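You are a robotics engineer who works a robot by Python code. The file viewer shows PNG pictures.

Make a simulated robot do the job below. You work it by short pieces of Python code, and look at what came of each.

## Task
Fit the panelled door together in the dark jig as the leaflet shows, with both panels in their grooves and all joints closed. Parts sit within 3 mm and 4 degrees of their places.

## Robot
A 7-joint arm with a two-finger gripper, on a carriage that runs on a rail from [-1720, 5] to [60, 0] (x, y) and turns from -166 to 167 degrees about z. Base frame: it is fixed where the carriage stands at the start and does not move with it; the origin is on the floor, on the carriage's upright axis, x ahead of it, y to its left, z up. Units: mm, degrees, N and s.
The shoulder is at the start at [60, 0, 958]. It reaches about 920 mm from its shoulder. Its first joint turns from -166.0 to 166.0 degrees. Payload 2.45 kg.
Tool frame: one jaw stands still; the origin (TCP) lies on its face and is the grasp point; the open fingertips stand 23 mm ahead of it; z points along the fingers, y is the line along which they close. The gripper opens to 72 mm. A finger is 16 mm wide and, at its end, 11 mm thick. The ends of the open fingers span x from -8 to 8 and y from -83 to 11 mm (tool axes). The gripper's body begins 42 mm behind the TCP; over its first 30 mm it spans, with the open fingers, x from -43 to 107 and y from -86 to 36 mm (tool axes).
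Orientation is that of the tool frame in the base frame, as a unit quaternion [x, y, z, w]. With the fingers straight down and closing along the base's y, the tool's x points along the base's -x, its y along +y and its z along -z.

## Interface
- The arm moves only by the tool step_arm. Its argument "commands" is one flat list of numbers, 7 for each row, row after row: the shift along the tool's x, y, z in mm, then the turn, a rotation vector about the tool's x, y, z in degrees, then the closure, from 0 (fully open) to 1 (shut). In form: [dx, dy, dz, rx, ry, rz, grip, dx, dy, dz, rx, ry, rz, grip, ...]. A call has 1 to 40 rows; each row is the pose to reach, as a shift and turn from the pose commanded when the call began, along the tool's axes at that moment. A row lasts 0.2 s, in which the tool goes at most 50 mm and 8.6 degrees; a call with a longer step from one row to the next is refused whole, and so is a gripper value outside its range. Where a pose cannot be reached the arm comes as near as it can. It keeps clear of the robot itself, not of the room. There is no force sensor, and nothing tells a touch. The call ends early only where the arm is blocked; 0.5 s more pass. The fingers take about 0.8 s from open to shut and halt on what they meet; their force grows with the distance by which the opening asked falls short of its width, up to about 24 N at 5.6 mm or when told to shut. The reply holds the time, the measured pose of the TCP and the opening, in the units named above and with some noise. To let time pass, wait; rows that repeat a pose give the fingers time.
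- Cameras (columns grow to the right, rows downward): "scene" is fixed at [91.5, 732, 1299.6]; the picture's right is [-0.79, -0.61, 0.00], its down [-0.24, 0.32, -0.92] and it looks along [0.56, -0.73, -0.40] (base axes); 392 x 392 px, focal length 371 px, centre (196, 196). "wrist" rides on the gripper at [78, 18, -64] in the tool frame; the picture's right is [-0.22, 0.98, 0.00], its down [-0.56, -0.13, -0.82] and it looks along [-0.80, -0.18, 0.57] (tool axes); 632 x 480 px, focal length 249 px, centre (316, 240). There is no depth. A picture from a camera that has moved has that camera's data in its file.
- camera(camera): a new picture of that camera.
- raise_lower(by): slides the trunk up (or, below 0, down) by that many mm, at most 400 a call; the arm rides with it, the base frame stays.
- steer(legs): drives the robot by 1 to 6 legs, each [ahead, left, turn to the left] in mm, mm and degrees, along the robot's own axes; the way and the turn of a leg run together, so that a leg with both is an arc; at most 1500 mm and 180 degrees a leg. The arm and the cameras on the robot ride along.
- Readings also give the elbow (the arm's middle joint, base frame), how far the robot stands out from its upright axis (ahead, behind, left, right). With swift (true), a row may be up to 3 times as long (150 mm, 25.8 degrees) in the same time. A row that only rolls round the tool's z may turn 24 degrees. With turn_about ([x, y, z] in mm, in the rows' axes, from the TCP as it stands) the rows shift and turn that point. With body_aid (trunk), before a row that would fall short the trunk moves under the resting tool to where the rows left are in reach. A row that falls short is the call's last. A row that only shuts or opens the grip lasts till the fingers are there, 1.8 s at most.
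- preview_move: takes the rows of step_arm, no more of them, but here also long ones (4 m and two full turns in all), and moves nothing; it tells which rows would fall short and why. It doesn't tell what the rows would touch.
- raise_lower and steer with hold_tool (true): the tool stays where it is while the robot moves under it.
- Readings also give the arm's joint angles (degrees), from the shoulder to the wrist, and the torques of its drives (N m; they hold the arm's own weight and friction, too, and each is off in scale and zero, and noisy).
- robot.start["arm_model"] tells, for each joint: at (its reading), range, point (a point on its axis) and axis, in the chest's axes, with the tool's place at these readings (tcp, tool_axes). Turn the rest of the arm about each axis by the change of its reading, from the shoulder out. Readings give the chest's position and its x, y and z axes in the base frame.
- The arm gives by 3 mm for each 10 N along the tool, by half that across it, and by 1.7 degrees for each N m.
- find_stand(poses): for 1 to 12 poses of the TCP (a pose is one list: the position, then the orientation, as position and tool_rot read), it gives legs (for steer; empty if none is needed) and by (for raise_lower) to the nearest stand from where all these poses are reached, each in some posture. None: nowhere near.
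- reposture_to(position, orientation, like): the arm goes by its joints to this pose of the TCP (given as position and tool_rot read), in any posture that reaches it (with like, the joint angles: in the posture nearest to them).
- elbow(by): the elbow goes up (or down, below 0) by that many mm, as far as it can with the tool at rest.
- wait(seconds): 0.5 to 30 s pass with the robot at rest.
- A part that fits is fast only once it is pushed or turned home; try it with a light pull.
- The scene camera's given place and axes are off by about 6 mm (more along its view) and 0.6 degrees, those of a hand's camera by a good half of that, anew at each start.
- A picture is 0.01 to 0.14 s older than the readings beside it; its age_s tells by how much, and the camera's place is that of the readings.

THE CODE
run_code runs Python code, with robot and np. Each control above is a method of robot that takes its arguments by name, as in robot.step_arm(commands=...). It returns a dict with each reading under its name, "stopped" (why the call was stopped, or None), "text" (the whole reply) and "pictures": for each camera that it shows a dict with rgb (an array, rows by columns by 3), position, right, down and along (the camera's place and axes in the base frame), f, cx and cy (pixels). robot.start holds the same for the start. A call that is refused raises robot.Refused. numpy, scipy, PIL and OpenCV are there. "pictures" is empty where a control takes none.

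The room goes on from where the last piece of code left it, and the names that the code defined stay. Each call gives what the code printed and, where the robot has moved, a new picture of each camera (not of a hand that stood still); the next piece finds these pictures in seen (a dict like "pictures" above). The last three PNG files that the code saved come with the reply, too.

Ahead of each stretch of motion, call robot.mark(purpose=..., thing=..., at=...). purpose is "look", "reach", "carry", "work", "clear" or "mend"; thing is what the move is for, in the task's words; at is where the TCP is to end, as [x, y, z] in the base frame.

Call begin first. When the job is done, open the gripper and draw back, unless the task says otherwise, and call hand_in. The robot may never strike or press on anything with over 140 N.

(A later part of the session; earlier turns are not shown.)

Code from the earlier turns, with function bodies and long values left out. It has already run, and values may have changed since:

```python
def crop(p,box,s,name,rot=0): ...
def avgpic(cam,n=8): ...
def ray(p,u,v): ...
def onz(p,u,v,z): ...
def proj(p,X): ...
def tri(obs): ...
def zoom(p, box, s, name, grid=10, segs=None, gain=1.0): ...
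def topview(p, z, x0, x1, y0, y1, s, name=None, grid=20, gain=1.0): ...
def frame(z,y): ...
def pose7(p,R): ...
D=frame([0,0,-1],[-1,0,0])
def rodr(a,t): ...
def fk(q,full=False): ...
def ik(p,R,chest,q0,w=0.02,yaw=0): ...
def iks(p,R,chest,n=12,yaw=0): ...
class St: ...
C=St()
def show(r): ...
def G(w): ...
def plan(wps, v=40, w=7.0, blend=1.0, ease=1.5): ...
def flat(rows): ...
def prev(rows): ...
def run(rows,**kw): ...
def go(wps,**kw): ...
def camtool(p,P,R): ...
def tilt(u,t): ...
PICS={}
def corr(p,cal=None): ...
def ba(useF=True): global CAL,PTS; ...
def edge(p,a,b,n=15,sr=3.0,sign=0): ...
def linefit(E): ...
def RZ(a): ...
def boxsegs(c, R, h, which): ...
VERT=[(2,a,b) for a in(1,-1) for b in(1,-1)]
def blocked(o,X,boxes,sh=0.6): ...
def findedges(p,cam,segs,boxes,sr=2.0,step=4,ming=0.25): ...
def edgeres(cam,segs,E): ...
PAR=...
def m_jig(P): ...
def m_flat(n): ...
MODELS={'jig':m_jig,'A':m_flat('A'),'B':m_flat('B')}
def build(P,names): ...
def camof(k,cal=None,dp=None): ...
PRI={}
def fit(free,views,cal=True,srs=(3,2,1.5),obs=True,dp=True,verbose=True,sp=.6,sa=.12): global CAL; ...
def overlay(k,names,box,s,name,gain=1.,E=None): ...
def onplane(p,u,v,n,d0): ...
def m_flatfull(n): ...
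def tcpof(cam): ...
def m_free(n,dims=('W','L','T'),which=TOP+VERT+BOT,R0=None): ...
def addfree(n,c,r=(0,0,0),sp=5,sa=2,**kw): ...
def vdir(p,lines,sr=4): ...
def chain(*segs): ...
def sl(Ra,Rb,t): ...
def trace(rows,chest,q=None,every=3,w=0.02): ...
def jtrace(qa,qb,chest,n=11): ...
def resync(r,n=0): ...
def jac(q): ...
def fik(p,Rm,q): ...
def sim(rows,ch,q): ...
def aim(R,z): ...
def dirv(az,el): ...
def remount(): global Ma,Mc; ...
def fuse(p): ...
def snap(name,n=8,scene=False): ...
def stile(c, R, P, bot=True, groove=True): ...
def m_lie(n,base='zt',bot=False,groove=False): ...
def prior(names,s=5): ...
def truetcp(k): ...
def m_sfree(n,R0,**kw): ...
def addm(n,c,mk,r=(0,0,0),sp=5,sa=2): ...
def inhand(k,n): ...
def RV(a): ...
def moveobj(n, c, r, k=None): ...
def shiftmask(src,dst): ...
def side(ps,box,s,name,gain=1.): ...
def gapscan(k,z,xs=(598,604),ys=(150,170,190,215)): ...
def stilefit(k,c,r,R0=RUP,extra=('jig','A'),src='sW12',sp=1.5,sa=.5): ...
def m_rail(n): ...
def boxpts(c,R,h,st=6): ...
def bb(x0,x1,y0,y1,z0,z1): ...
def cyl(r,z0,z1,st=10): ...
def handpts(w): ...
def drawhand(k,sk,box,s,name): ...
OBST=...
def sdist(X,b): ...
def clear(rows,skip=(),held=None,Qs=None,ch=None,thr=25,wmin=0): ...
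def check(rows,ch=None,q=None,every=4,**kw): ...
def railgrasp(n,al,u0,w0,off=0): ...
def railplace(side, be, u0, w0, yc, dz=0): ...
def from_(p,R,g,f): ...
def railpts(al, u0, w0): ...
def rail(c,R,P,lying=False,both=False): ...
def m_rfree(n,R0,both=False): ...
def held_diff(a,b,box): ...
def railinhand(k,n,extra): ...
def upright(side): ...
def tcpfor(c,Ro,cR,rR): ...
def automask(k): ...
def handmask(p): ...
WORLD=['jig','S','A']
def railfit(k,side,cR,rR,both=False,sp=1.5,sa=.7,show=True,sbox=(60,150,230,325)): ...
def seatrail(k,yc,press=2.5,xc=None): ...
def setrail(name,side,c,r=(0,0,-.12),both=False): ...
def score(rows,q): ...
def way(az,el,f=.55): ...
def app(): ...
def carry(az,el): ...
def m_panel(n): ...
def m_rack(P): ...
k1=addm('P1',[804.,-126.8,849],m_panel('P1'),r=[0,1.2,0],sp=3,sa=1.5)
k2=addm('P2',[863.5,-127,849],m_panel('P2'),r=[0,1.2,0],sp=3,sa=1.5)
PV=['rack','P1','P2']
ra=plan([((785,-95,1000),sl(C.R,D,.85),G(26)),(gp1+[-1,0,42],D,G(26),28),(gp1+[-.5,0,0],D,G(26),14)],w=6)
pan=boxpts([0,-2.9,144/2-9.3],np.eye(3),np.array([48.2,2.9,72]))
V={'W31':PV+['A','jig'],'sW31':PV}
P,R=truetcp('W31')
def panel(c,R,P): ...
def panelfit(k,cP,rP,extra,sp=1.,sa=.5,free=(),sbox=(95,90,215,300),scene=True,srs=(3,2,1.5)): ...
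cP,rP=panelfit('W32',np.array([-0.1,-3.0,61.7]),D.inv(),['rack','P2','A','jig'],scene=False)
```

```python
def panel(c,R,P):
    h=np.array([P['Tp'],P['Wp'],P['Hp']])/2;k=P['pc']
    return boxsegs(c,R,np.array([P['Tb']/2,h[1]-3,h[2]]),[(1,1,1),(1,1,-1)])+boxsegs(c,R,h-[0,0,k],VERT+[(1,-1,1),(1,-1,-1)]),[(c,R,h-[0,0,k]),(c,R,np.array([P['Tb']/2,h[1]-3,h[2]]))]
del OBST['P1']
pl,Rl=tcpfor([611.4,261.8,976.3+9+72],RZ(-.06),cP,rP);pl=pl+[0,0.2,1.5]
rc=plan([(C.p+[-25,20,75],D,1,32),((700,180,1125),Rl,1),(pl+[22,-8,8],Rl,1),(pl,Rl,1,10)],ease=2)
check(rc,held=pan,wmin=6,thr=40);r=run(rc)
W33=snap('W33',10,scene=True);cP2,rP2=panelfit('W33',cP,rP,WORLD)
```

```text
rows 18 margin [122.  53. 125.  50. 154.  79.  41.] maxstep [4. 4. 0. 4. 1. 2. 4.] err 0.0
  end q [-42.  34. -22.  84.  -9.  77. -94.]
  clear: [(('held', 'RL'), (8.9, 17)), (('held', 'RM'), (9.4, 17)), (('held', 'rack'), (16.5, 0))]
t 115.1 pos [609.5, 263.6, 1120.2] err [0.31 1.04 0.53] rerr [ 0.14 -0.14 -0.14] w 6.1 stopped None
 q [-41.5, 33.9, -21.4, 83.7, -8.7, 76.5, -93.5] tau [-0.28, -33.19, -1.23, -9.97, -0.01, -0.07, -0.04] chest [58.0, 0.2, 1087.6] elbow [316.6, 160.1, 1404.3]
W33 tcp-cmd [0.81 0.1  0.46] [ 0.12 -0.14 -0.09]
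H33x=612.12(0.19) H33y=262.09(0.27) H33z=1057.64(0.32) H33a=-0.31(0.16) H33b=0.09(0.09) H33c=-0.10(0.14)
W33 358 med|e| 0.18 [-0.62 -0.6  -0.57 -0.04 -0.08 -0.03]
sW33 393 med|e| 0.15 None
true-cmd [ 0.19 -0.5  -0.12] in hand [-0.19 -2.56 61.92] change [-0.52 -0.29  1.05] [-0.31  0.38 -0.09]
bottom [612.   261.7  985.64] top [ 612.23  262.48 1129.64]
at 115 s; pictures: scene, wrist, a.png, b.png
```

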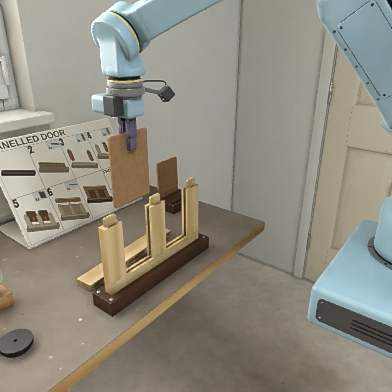

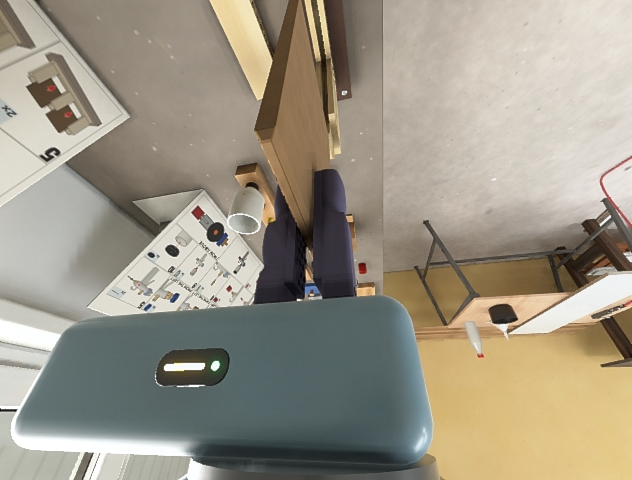

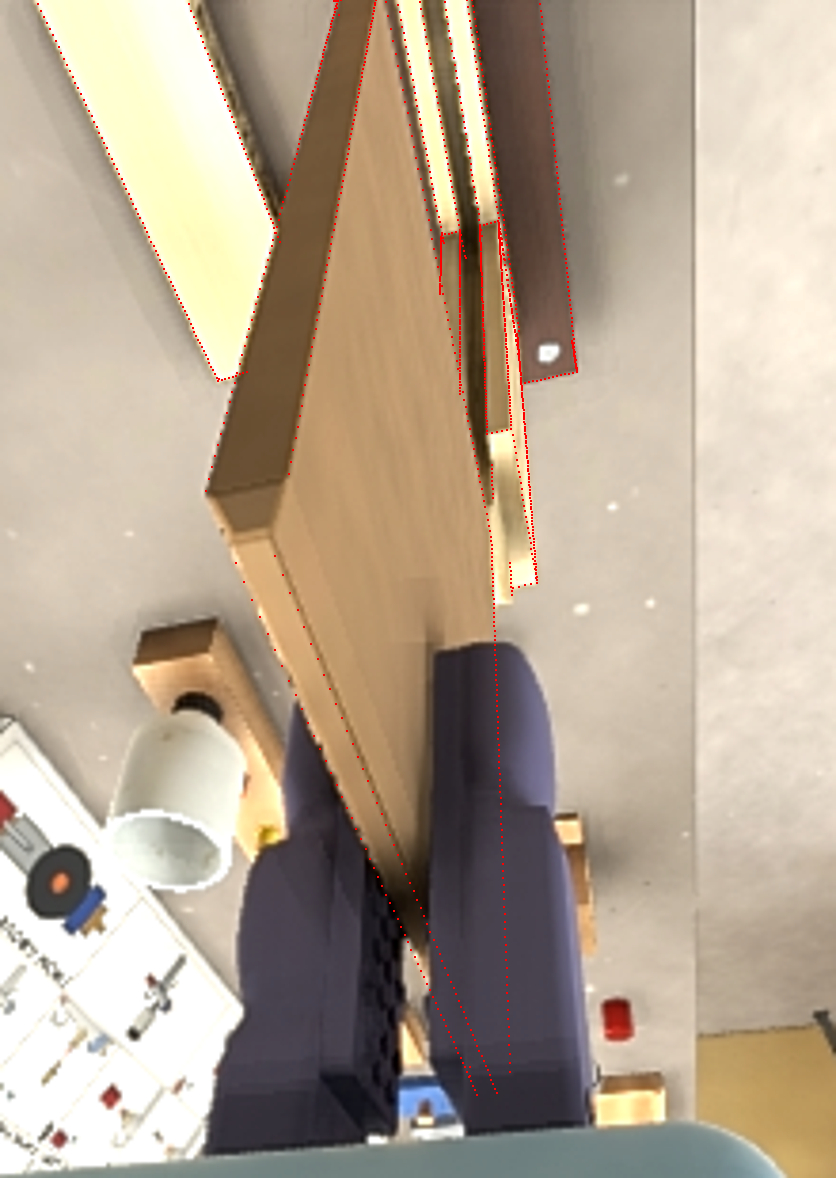

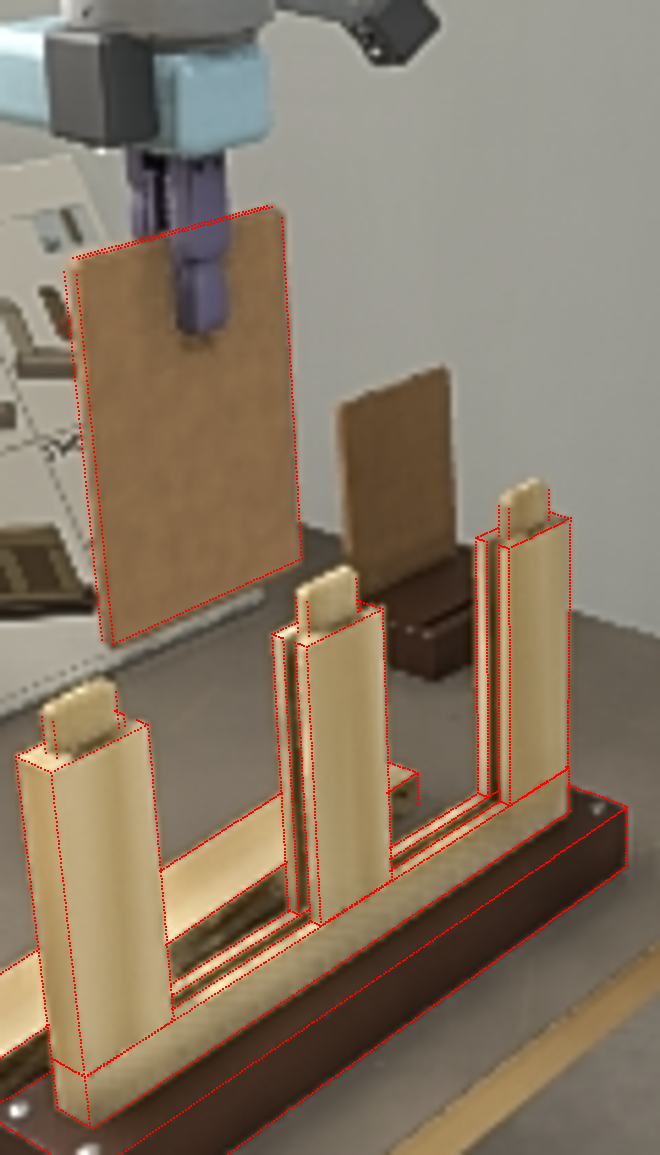

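```python
robot.mark(purpose='work',thing='first panel',at=[608.6,262,953])
pa,Ra=moveobj('H33',[611.45,261.85,978+72],[-.1,0.03,-.06]);pb=pa+[0,0,-31]
r=go([(pa,Ra,1,6),(pb,Ra,1,6)],ease=1.3)
W34=snap('W34',8,scene=True);cP3,rP3=panelfit('W34',cP2,rP2,WORLD,sp=.7,sa=.3,sbox=(95,110,215,300))
```

```text
t 116.9 pos [608.0, 262.9, 1080.5] err [-0.46  0.81 -0.53] rerr [-0.07 -0.08 -0.01] w 6.1 stopped None
 q [-42.3, 36.1, -22.2, 87.6, -4.4, 69.7, -92.8] tau [-0.36, -33.76, -1.5, -9.37, 0.0, -0.07, -0.01] chest [58.2, -1.0, 1088.9] elbow [326.5, 168.8, 1395.2]
W34 tcp-cmd [-0.6   0.79 -0.25] [-0.1  -0.11 -0.11]
H34x=610.85(0.17) H34y=262.42(0.21) H34z=1018.42(0.35) H34a=-0.17(0.16) H34b=0.00(0.09) H34c=0.07(0.19)
W34 360 med|e| 0.18 [ 0.35 -0.56 -0.75 -0.05 -0.04 -0.06]
sW34 378 med|e| 0.16 None
true-cmd [-0.25  0.23 -1.  ] in hand [-0.27 -2.47 61.62] change [-0.08  0.1  -0.31] [ 0.09 -0.15 -0.18]
bottom [610.85 262.2  946.42] top [ 610.86  262.64 1090.42]
at 117 s; pictures: scene, wrist, a.png, b.png
```

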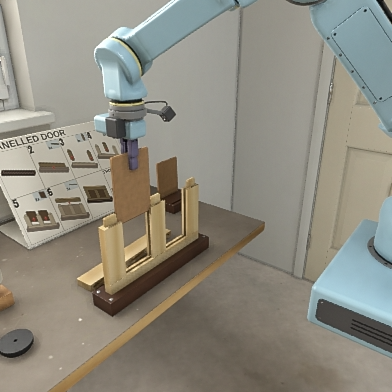

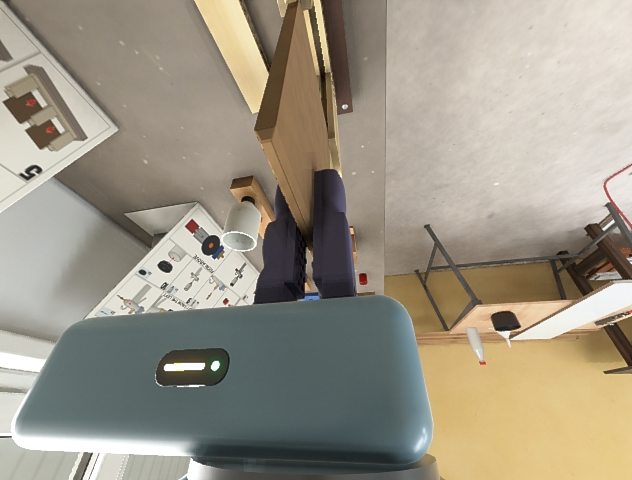

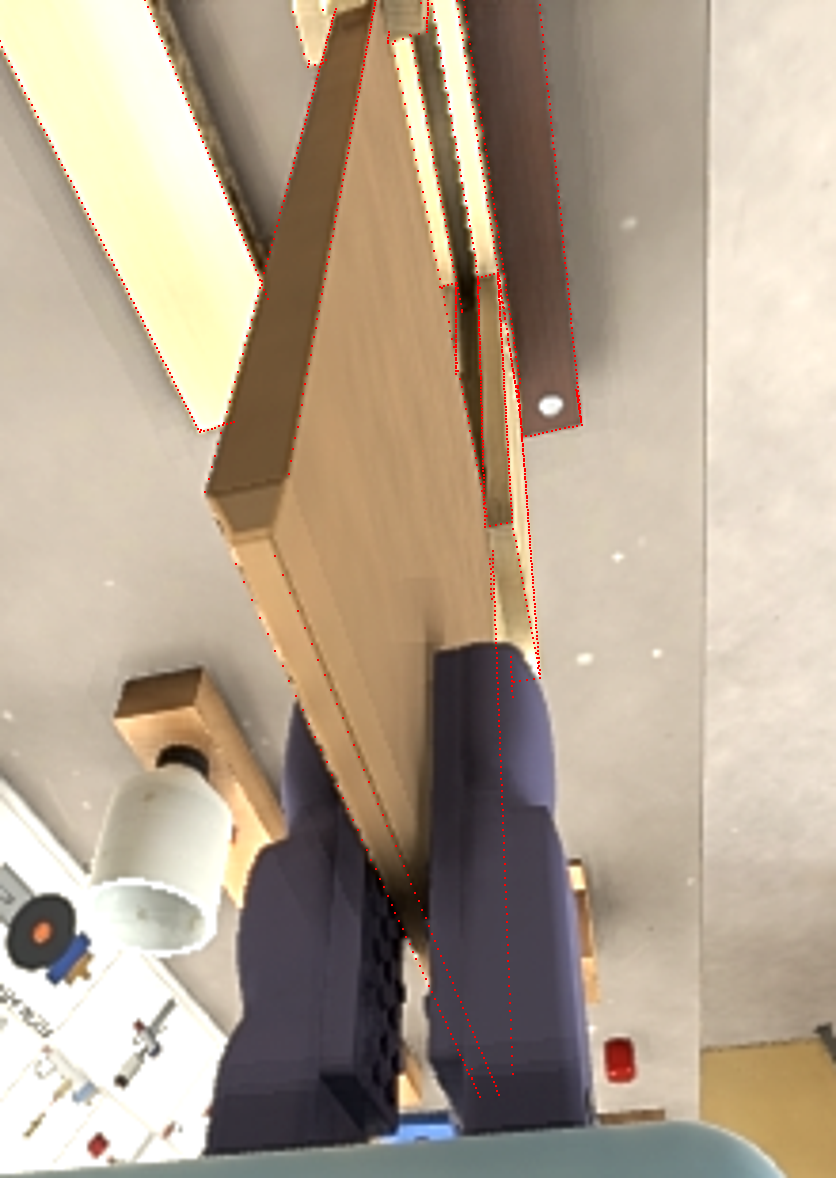

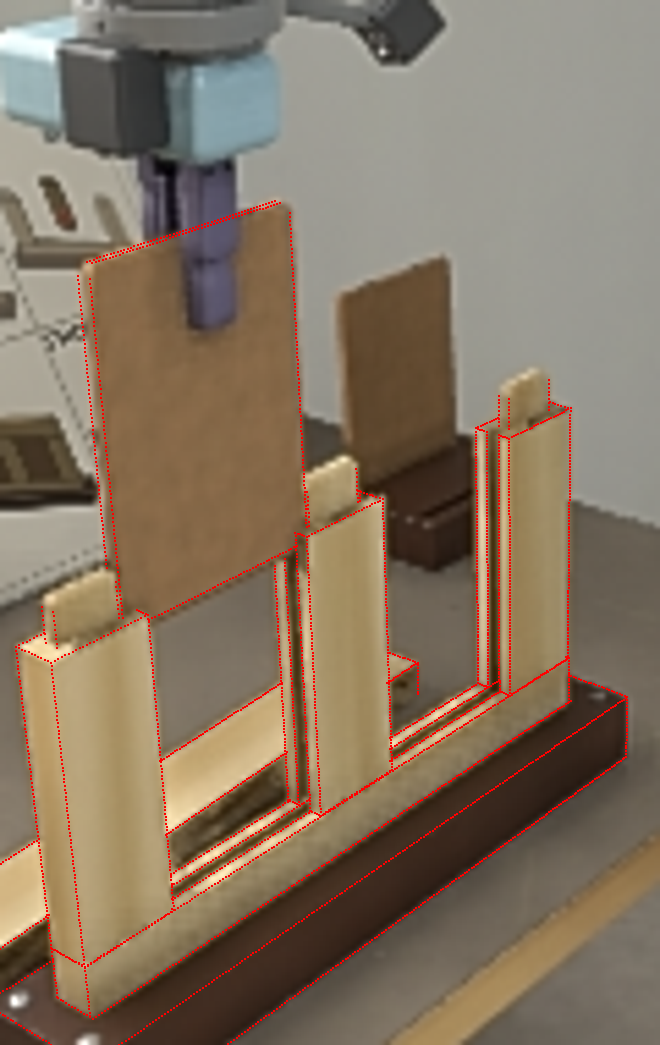

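```python
pa,Ra=moveobj('H34',[611.3,261.95,830+72],[-.05,0.0,-.03]);pb=pa+[0,0,-12.5]
r=go([(pa,Ra,1,16),(pb,Ra,1,4)],ease=1.6)
W35=snap('W35',8,scene=True);cP4,rP4=panelfit('W35',cP3,rP3,WORLD,sp=.7,sa=.3,sbox=(95,150,215,300))
```

```text
t 119.8 pos [607.4, 263.5, 952.0] err [-1.5   2.01 -0.11] rerr [-0.28 -0.15  0.09] w 6.1 stopped None
 q [-39.9, 46.1, -18.3, 93.6, 5.7, 50.5, -90.3] tau [0.25, -34.19, -1.2, -6.74, 0.08, -0.16, -0.04] chest [58.1, -1.1, 1089.4] elbow [367.6, 193.2, 1343.1]
W35 tcp-cmd [-1.23  1.02 -0.55] [-0.27 -0.14  0.09]
H35x=610.55(0.40) H35y=263.19(0.48) H35z=891.60(0.45) H35a=-0.28(0.24) H35b=0.09(0.27) H35c=0.07(0.27)
W35 293 med|e| 0.15 [ 1.23  0.14  0.1  -0.03  0.01 -0.06]
sW35 299 med|e| 0.14 None
true-cmd [-0.01  1.15 -0.45] in hand [-0.74 -1.51 60.06] change [-0.47  0.96 -1.55] [-0.06  0.08  0.1 ]
bottom [610.44 262.83 819.6 ] top [610.66 263.54 963.6 ]
at 120 s; pictures: scene, wrist, a.png, b.png
```

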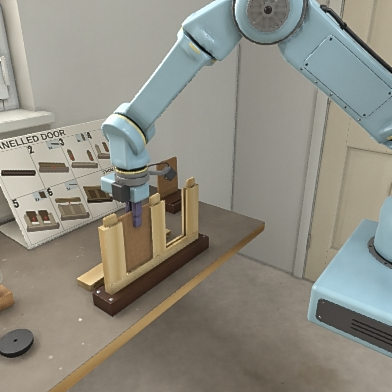

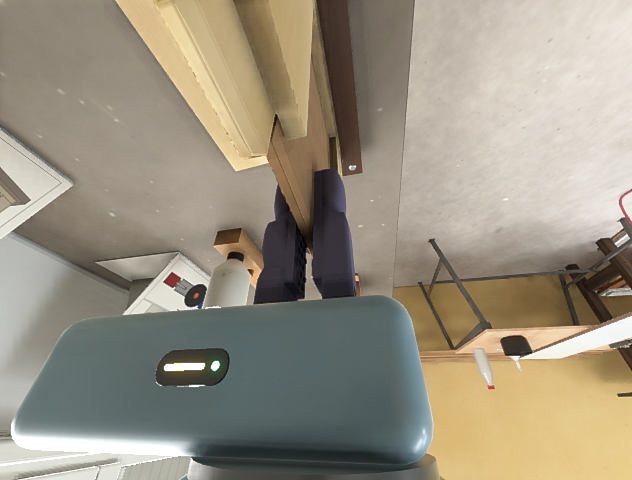

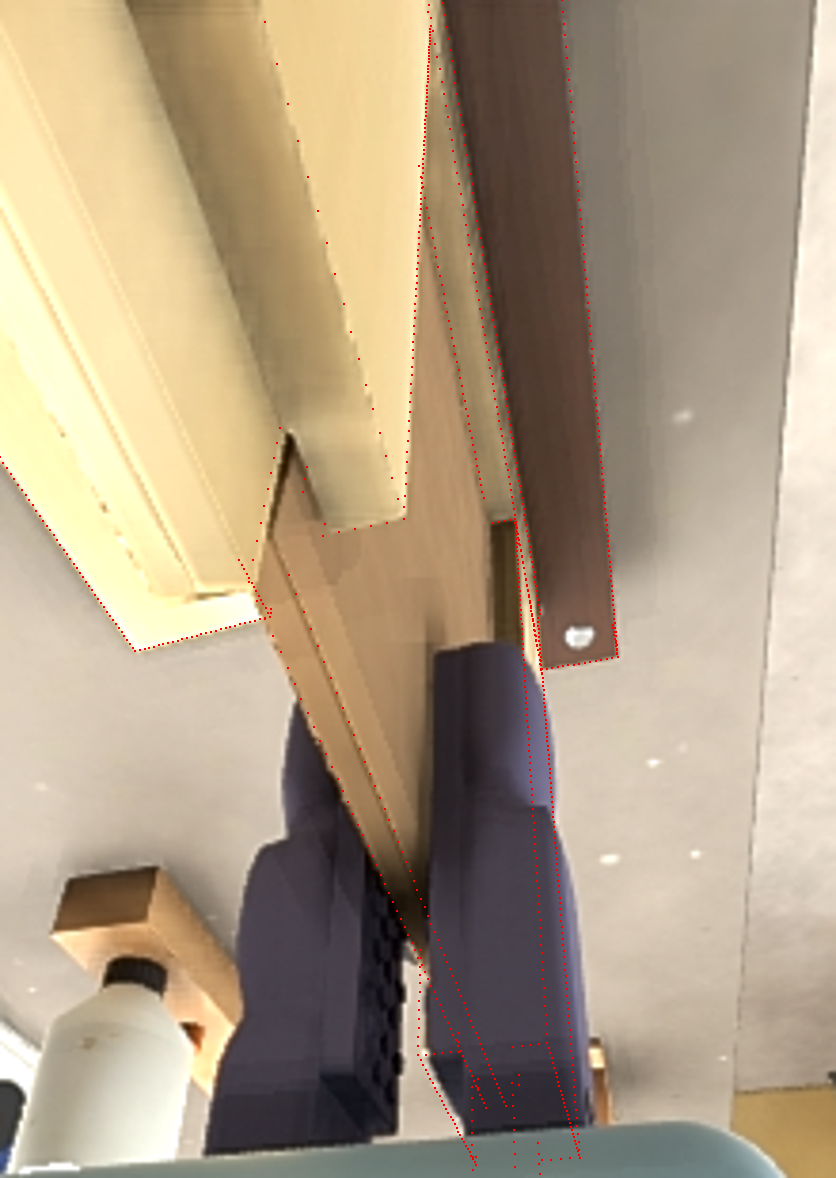

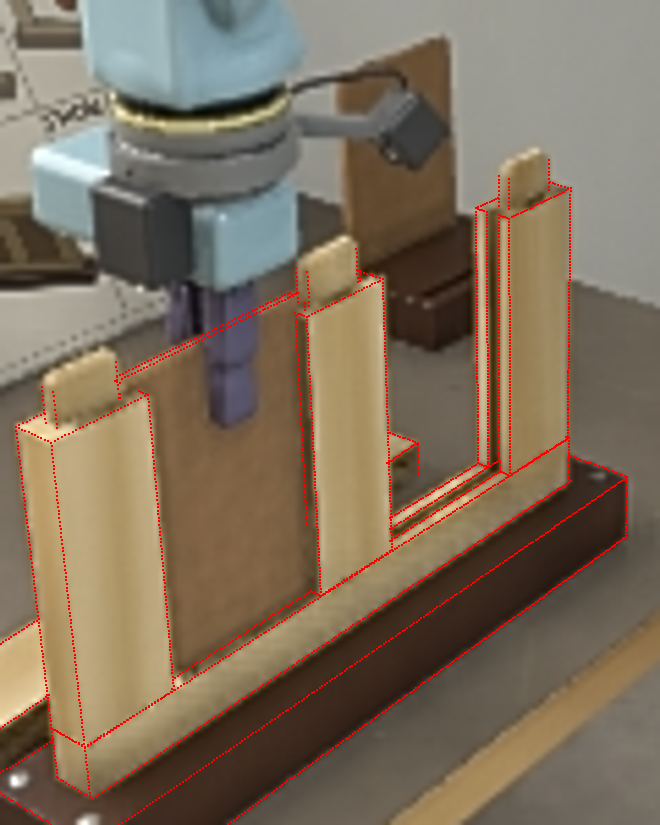

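```python
addm('PL',[611.3,262.2,891.2],m_panel('PL'),sp=.5,sa=.3);OBST['PL']=MODELS['PL'](PAR)[1];WORLD.append('PL')
OBST['P2']=MODELS['P2'](PAR)[1]
TT=23;LAM=-2.0
Rt=frame(tilt([0,-1,0],TT),[-1,0,0]);Rp2=RV([0,LAM,0])*Rt
gp2=np.array([852.3,-122.8,922.])
p0=C.p.copy();W2O=30
def way2(): return plan([(p0+[-2.5,0,8],C.R,G(W2O),6),(p0+[-3,0,58],C.R,G(W2O),25),((720,90,1025),sl(C.R,Rp2,.5),G(W2O)),(gp2+[-22,22,66],Rp2,G(W2O)),(gp2+[-1,6,34],Rp2,G(W2O),20),(gp2,Rp2,G(W2O),10)],ease=1.6)
ra=from_(p0,C.R,G(W2O),way2);q=check(ra)
cP0=Rt.inv().apply([3,-4.3,849-922.]);rP0=Rt.inv()
pan2=cP0+rP0.apply(boxpts([0,0,0],np.eye(3),np.array([3,48.2,72])))
pl,Rl=tcpfor([611.3,134.4,976.3+9+72],RZ(-.06),cP0,rP0)
rc=from_(gp2,Rp2,1,lambda:plan([(gp2+[-1.2,0,28],Rp2,1,9),(gp2+[-40,25,100],Rp2,1,32),((690,90,1135),Rl,1),(pl+[22,-6,8],Rl,1),(pl,Rl,1,10),(pl-[0,0,167.5],Rl,1)],ease=2))
q=check(rc,q=q,skip=('P2',),held=pan2,wmin=6);pr=prev(ra+rc[:40-len(ra)])
```

```text
rows 22 margin [123.  37. 117.  22. 144.  75.  51.] maxstep [4. 4. 1. 8. 2. 4. 3.] err 0.0
  end q [  -1.   81.  -29.   24.  -19.   87. -120.]
  clear: [(('fix', 'PL'), (-0.2, 0)), (('fix', 'P2'), (8.7, 21)), (('mov', 'P2'), (13.8, 21)), (('black', 'RL'), (21.0, 0)), (('mov', 'PL'), (21.9, 2)), (('fix', 'RM'), (22.3, 5))]
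  rows 23 margin [117.  37. 111.  22. 137.  76.  51.] maxstep [5. 5. 1. 8. 3. 6. 4.] err 0.0
  end q [-44.  47. -31.  99. -13.  54. -85.]
  clear: [(('held', 'rack'), (-14.2, 0)), (('held', 'S'), (-7.7, 22)), (('held', 'RR'), (-0.1, 22)), (('held', 'RM'), (0.1, 20)), (('black', 'RM'), (8.8, 22)), (('held', 'table'), (9.1, 0)), (('held', 'jig'), (14.1, 22)), (('body', 'RM'), (22.0, 22))]
40 every row is in reach
at 120 s; pictures: scene, wrist
```

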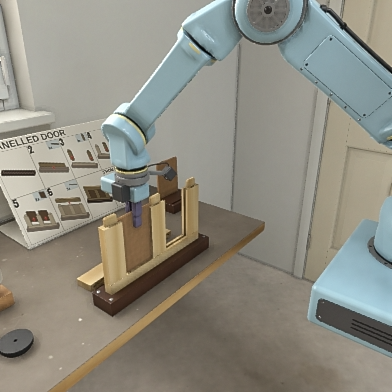

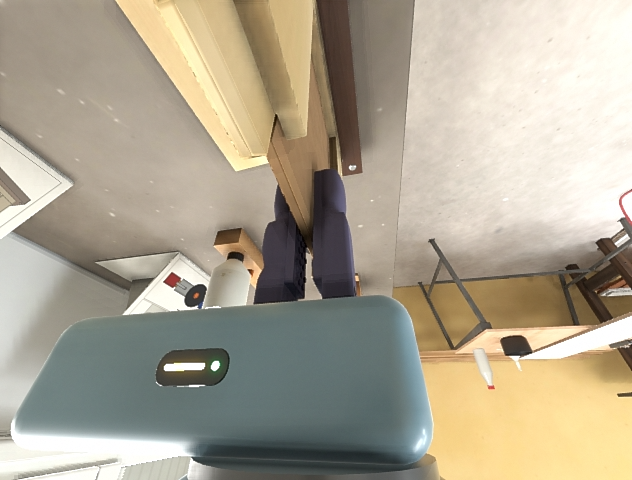

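```python
robot.mark(purpose='clear',thing='first panel',at=(p0+[-3,0,58]).tolist())
r=run([(p0+[0,0,0.8],C.R,1),(p0+[0,0,0.8],C.R,G(W2O))])
ra=way2();pr=prev(ra)
if 'every row' in pr['text']:
    robot.mark(purpose='reach',thing='second panel',at=gp2.tolist())
    r=run(ra);W36=snap('W36',10,scene=True);automask('W36')
    for k in k2: PRI[k]=(PAR[k],.3 if k[-1] in'xyz' else .2)
    V={'W36':['rack','P2','A','jig'],'sW36':['rack','P2']};fit(k2,V,cal=False,obs=False,srs=(3,2,1.5),sp=.6,sa=.08)
    P,R=truetcp('W36');print(P,P-C.p,np.degrees((R*C.R.inv()).as_rotvec()))
    overlay('W36',V['W36'],(120,0,520,320),3.3,'a.png',gain=1.2)
```

```text
t 120.5 pos [607.3, 262.3, 953.2] err [-1.6   0.81  0.29] rerr [0.05 0.17 0.09] w 29.9 stopped None
 q [-39.7, 46.0, -18.0, 93.8, 5.8, 50.6, -90.5] tau [-0.38, -35.38, -1.73, -8.02, -0.14, -0.05, 0.02] chest [58.1, -0.9, 1089.3] elbow [369.5, 192.2, 1341.7]
22 every row is in reach
t 125.3 pos [851.1, -123.0, 921.7] err [-1.2 -0.2 -0.3] rerr [0.16 0.03 0.07] w 29.9 stopped None
 q [-1.0, 80.3, -28.3, 24.9, -19.6, 86.4, -119.4] tau [-0.43, -47.36, -1.56, -8.83, -0.46, -0.23, 0.07] chest [57.4, -0.8, 1088.6] elbow [523.6, -12.6, 1125.0]
W36 tcp-cmd [-0.76 -0.08 -0.26] [ 0.17 -0.05 -0.  ]
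P2x=862.82(0.21) P2y=-127.07(0.15) P2z=849.01(0.29) P2a=-0.27(0.12) P2b=2.32(0.16) P2c=-0.22(0.13)
W36 503 med|e| 0.21 [ 0.3   0.86 -0.41  0.02  0.03 -0.03]
sW36 70 med|e| 0.42 None
[ 851.85 -122.01  921.33] [-0.45  0.79 -0.67] [ 0.19 -0.02 -0.04]
at 125 s; pictures: scene, wrist, a.png
```

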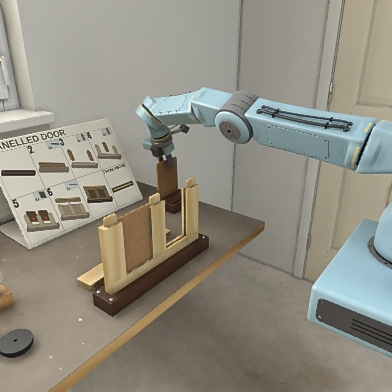

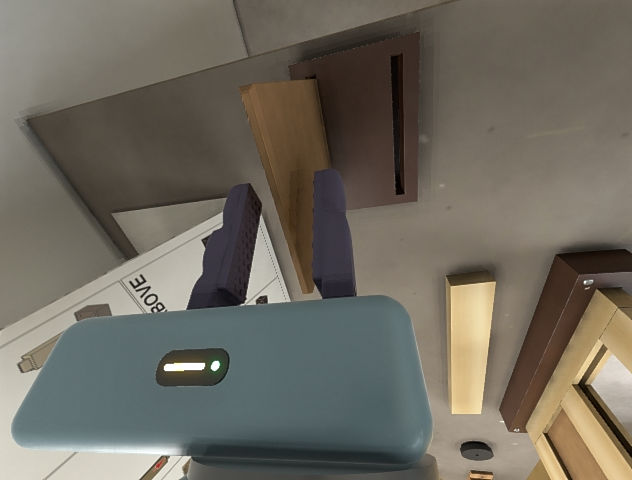

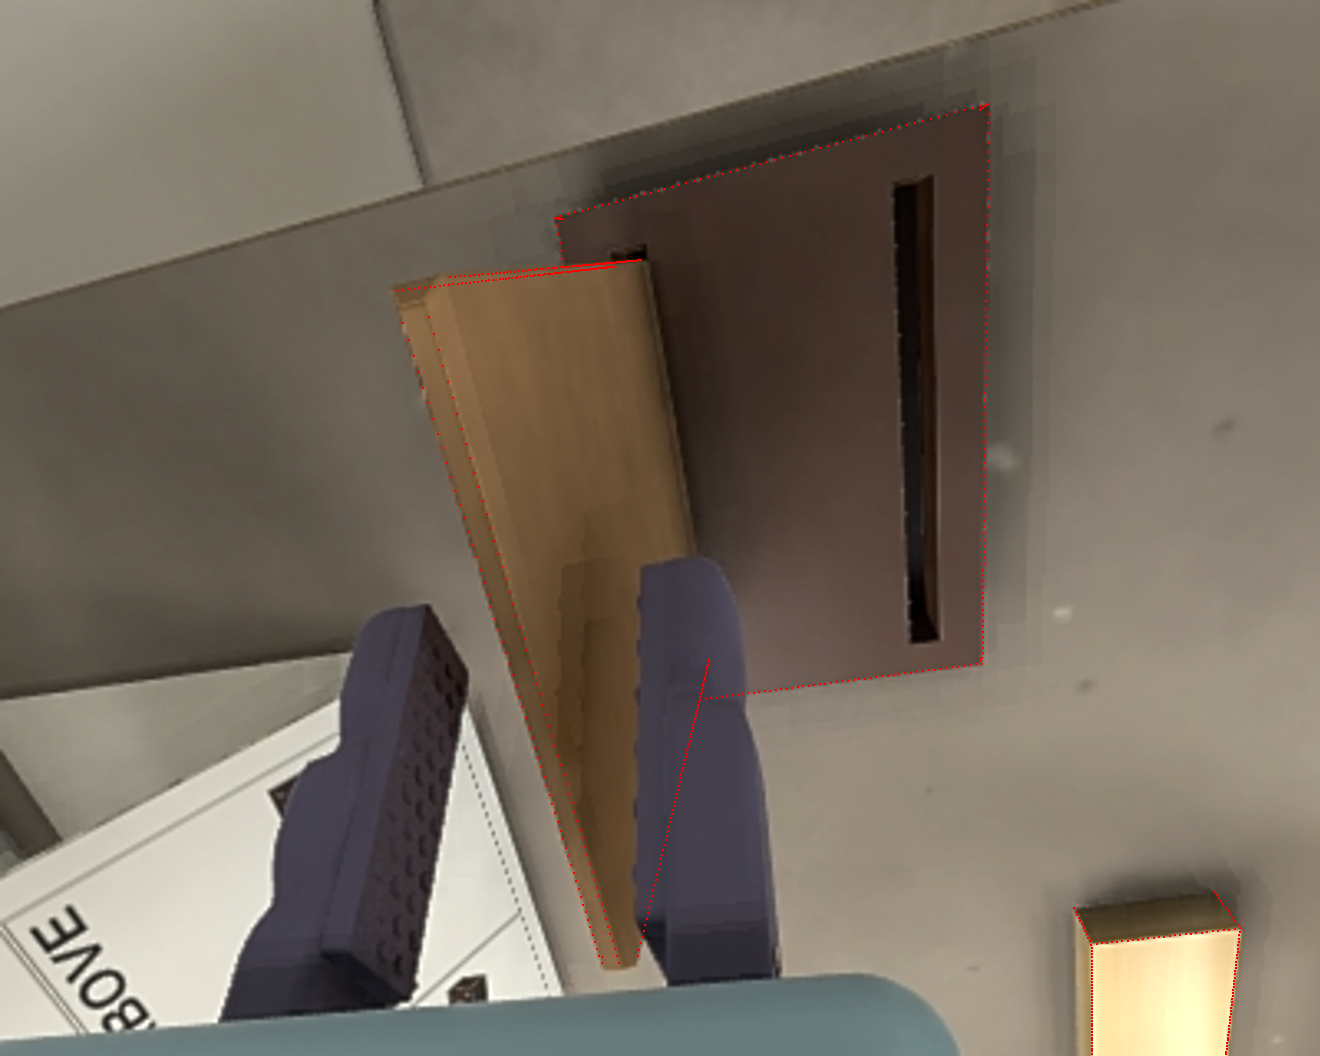

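```python
r=run([(C.p+[0.9,-0.3,0],C.R,G(16)),(C.p+[0.9,-0.3,0],C.R,1.)])
robot.mark(purpose='carry',thing='second panel',at=[608,139,964])
r=go([(C.p+[-1.1,0,30],None,1,8)],ease=1.5)
W37=snap('W37',8,scene=True)
cP,rP=panelfit('W37',Rt.inv().apply([2.5,-4.8,849-921.3]),rP0,['rack','A','jig'],scene=False)
```

```text
t 126.3 pos [851.7, -122.9, 920.7] err [-1.5  0.2 -1.3] rerr [ 0.32 -0.   -0.08] w 6.1 stopped None
 q [-0.8, 80.7, -28.4, 24.0, -19.8, 87.0, -119.7] tau [-0.38, -46.91, -1.55, -8.8, -0.5, -0.23, 0.05] chest [57.5, -0.9, 1088.6] elbow [524.4, -12.7, 1121.5]
t 128.0 pos [852.3, -124.3, 951.4] err [ 0.2 -1.2 -0.6] rerr [ 0.32 -0.   -0.08] w 6.1 stopped None
 q [-0.5, 79.0, -28.8, 22.3, -21.1, 91.1, -122.2] tau [-0.17, -46.94, -1.5, -9.66, -0.56, -0.21, 0.01] chest [57.5, -0.9, 1088.6] elbow [524.3, -14.1, 1134.6]
W37 tcp-cmd [ 0.57 -0.98 -0.3 ] [ 0.28 -0.03 -0.07]
H37x=857.51(0.25) H37y=-127.48(0.19) H37z=879.59(0.93) H37a=-0.18(0.16) H37b=-1.93(0.10) H37c=-0.05(0.27)
W37 462 med|e| 0.16 [ 0.06  0.91 -0.43 -0.04 -0.02 -0.01]
true-cmd [ 0.63 -0.07 -0.74] in hand [-23.82  -2.22  67.88] change [ 0.01  0.28 -0.55] [-0.1   0.42 -0.08]
bottom [ 859.94 -127.71  807.63] top [ 855.09 -127.24  951.54]
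at 128 s; pictures: scene, wrist, a.png
```

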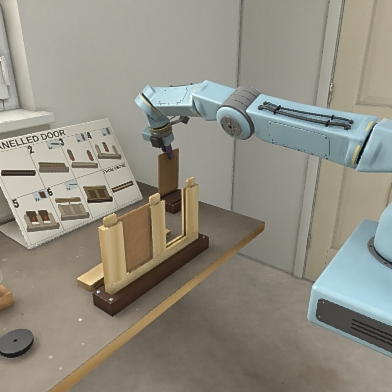

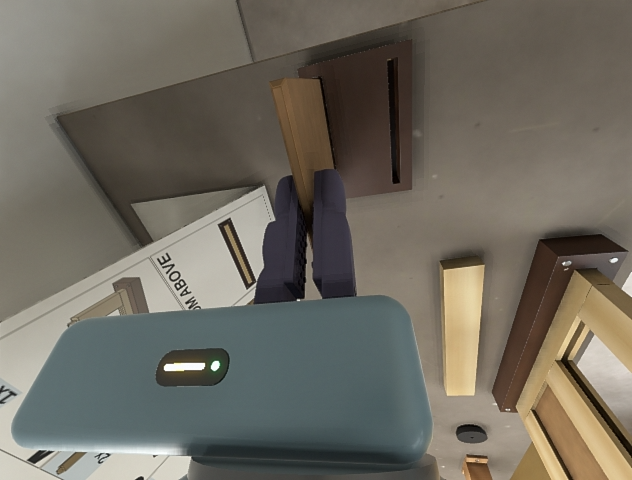

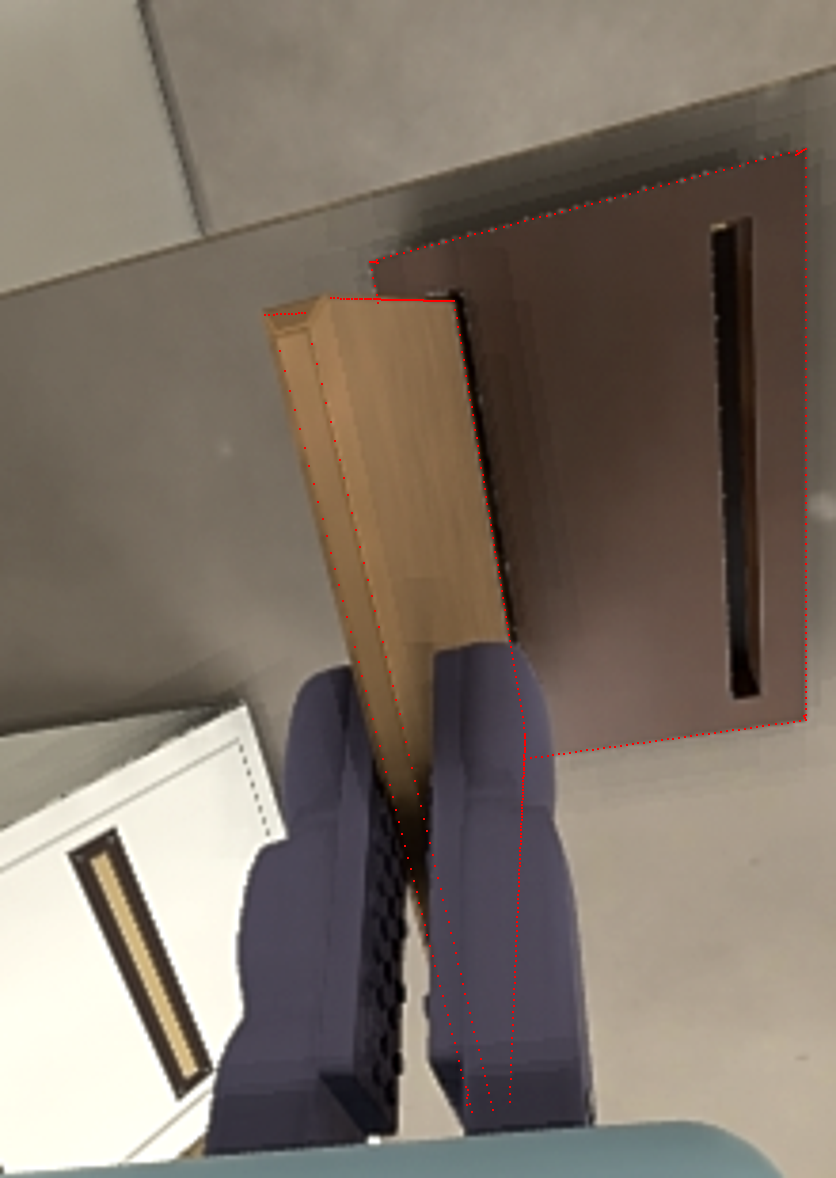

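```python
import inspect
del OBST['P2']
pl,Rl=tcpfor([611.3,134.4,976.3+9+72],RZ(-.06),cP,rP)
print(pl)
rows=plan([(C.p+[-40,25,70],Rp2,1,32),((690,90,1135),Rl,1),(pl+[22,-6,8],Rl,1),(pl,Rl,1,10)],ease=2)
check(rows,held=pan2)
robot.mark(purpose='carry',thing='second panel',at=list(map(float,pl)))
run(rows)
snap('W38',10,scene=True)
c2,r2=panelfit('W38',cP,rP,WORLD)
```

```text
[ 608.93  138.47 1129.11]
  rows 16 margin [118.  39. 112.  20. 137.  73.  50.] maxstep [4. 5. 1. 9. 1. 4. 4.] err 0.0
  end q [-46.  33. -35.  90. -27.  80. -96.]
  clear: [(('held', 'RR'), (8.3, 15)), (('held', 'RM'), (8.5, 15)), (('held', 'rack'), (13.5, 0))]
t 131.4 pos [609.4, 137.9, 1128.2] err [ 0.47 -0.57 -0.91] rerr [ 0.07  0.23 -0.18] w 6.1 stopped None
 q [-46.5, 33.7, -36.3, 90.1, -25.6, 79.9, -97.1] tau [-0.27, -30.36, -2.38, -9.42, -0.59, -0.05, 0.0] chest [57.5, -0.8, 1088.6] elbow [308.4, 168.3, 1410.0]
W38 tcp-cmd [ 0.8  -0.72 -0.92] [-0.01  0.17 -0.18]
H38x=611.96(0.21) H38y=133.08(0.23) H38z=1056.07(0.50) H38a=0.26(0.14) H38b=0.42(0.10) H38c=-0.16(0.26)
W38 433 med|e| 0.20 [-0.21 -0.48 -0.74  0.07 -0.08 -0.02]
sW38 378 med|e| 0.16 None
true-cmd [ 0.58 -1.2  -1.67] in hand [-23.47  -2.44  67.54] change [ 0.34 -0.22 -0.34] [-0.26 -0.2  -0.22]
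bottom [611.44 133.41 984.07] top [ 612.49  132.75 1128.07]
at 131 s; pictures: scene, wrist, a.png, b.png
```

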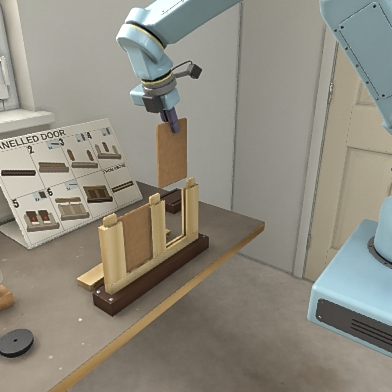

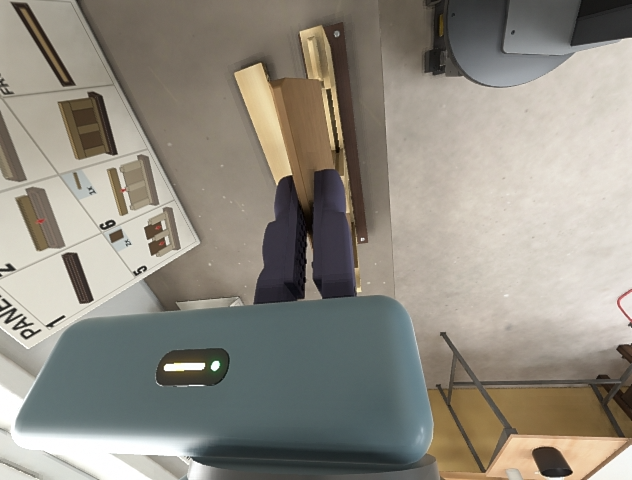

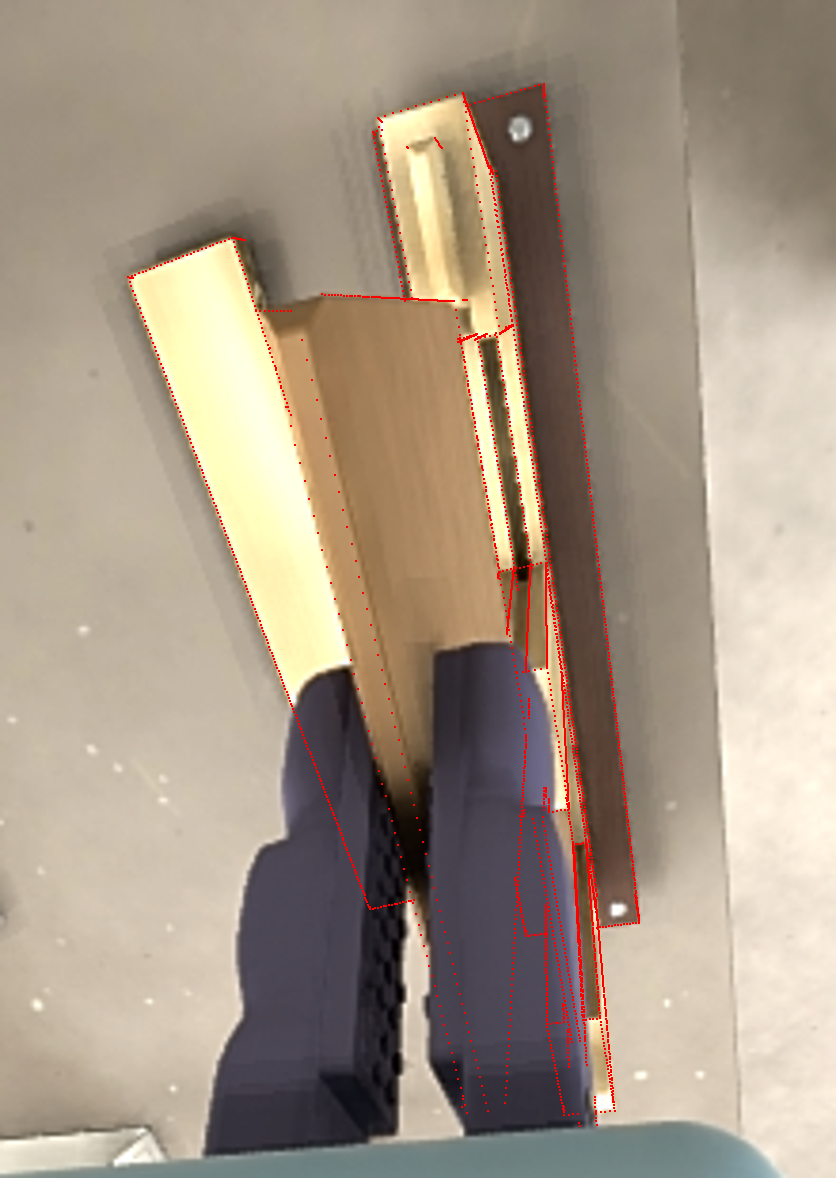

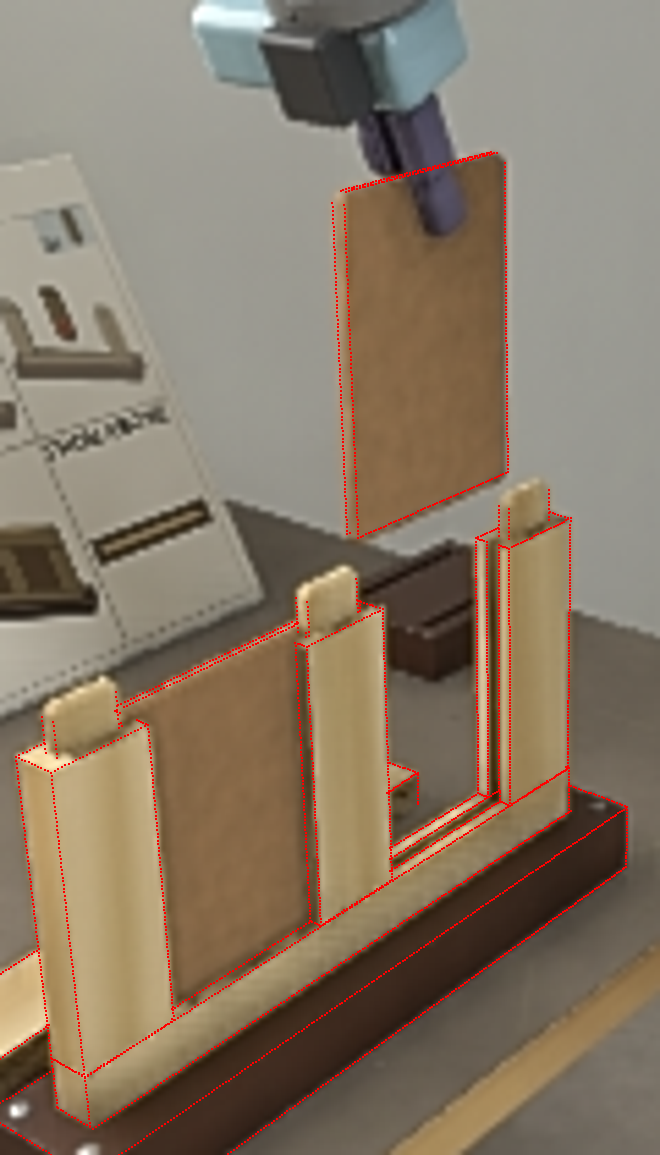

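```python
p1,R1=moveobj('H38',[611.3,134.4,978+72],[0,0,-.06])
print(p1-C.p)
p2=p1-[0,0,31]
robot.mark(purpose='carry',thing='second panel',at=list(map(float,p2)))
go([(p1,R1,1,4),(p2,R1,1,6)],ease=1.5)
snap('W39',10,scene=True)
c3,r3=panelfit('W39',c2,r2,WORLD)
```

```text
[-1.21  1.65 -6.12]
t 133.5 pos [607.7, 139.2, 1091.0] err [-0.02 -0.92 -0.99] rerr [-0.08  0.15  0.07] w 6.1 stopped None
 q [-46.3, 35.7, -35.1, 93.6, -23.1, 72.9, -93.1] tau [-0.04, -30.87, -2.63, -9.2, -0.67, -0.01, 0.0] chest [57.6, -0.7, 1088.6] elbow [316.2, 178.2, 1399.6]
W39 tcp-cmd [ 0.56 -0.92 -0.31] [-0.05  0.1   0.03]
H39x=611.41(0.23) H39y=134.54(0.18) H39z=1019.65(0.57) H39a=0.12(0.16) H39b=-0.33(0.10) H39c=-0.08(0.28)
W39 432 med|e| 0.25 [-0.18 -0.28 -0.46  0.14 -0.13 -0.03]
sW39 372 med|e| 0.17 None
true-cmd [ 0.38 -1.2  -0.77] in hand [-23.66  -2.6   67.73] change [-0.19 -0.15  0.19] [ 0.1  -0.09  0.28]
bottom [611.83 134.69 947.65] top [ 611.    134.39 1091.65]
at 134 s; pictures: scene, wrist, a.png, b.png
```

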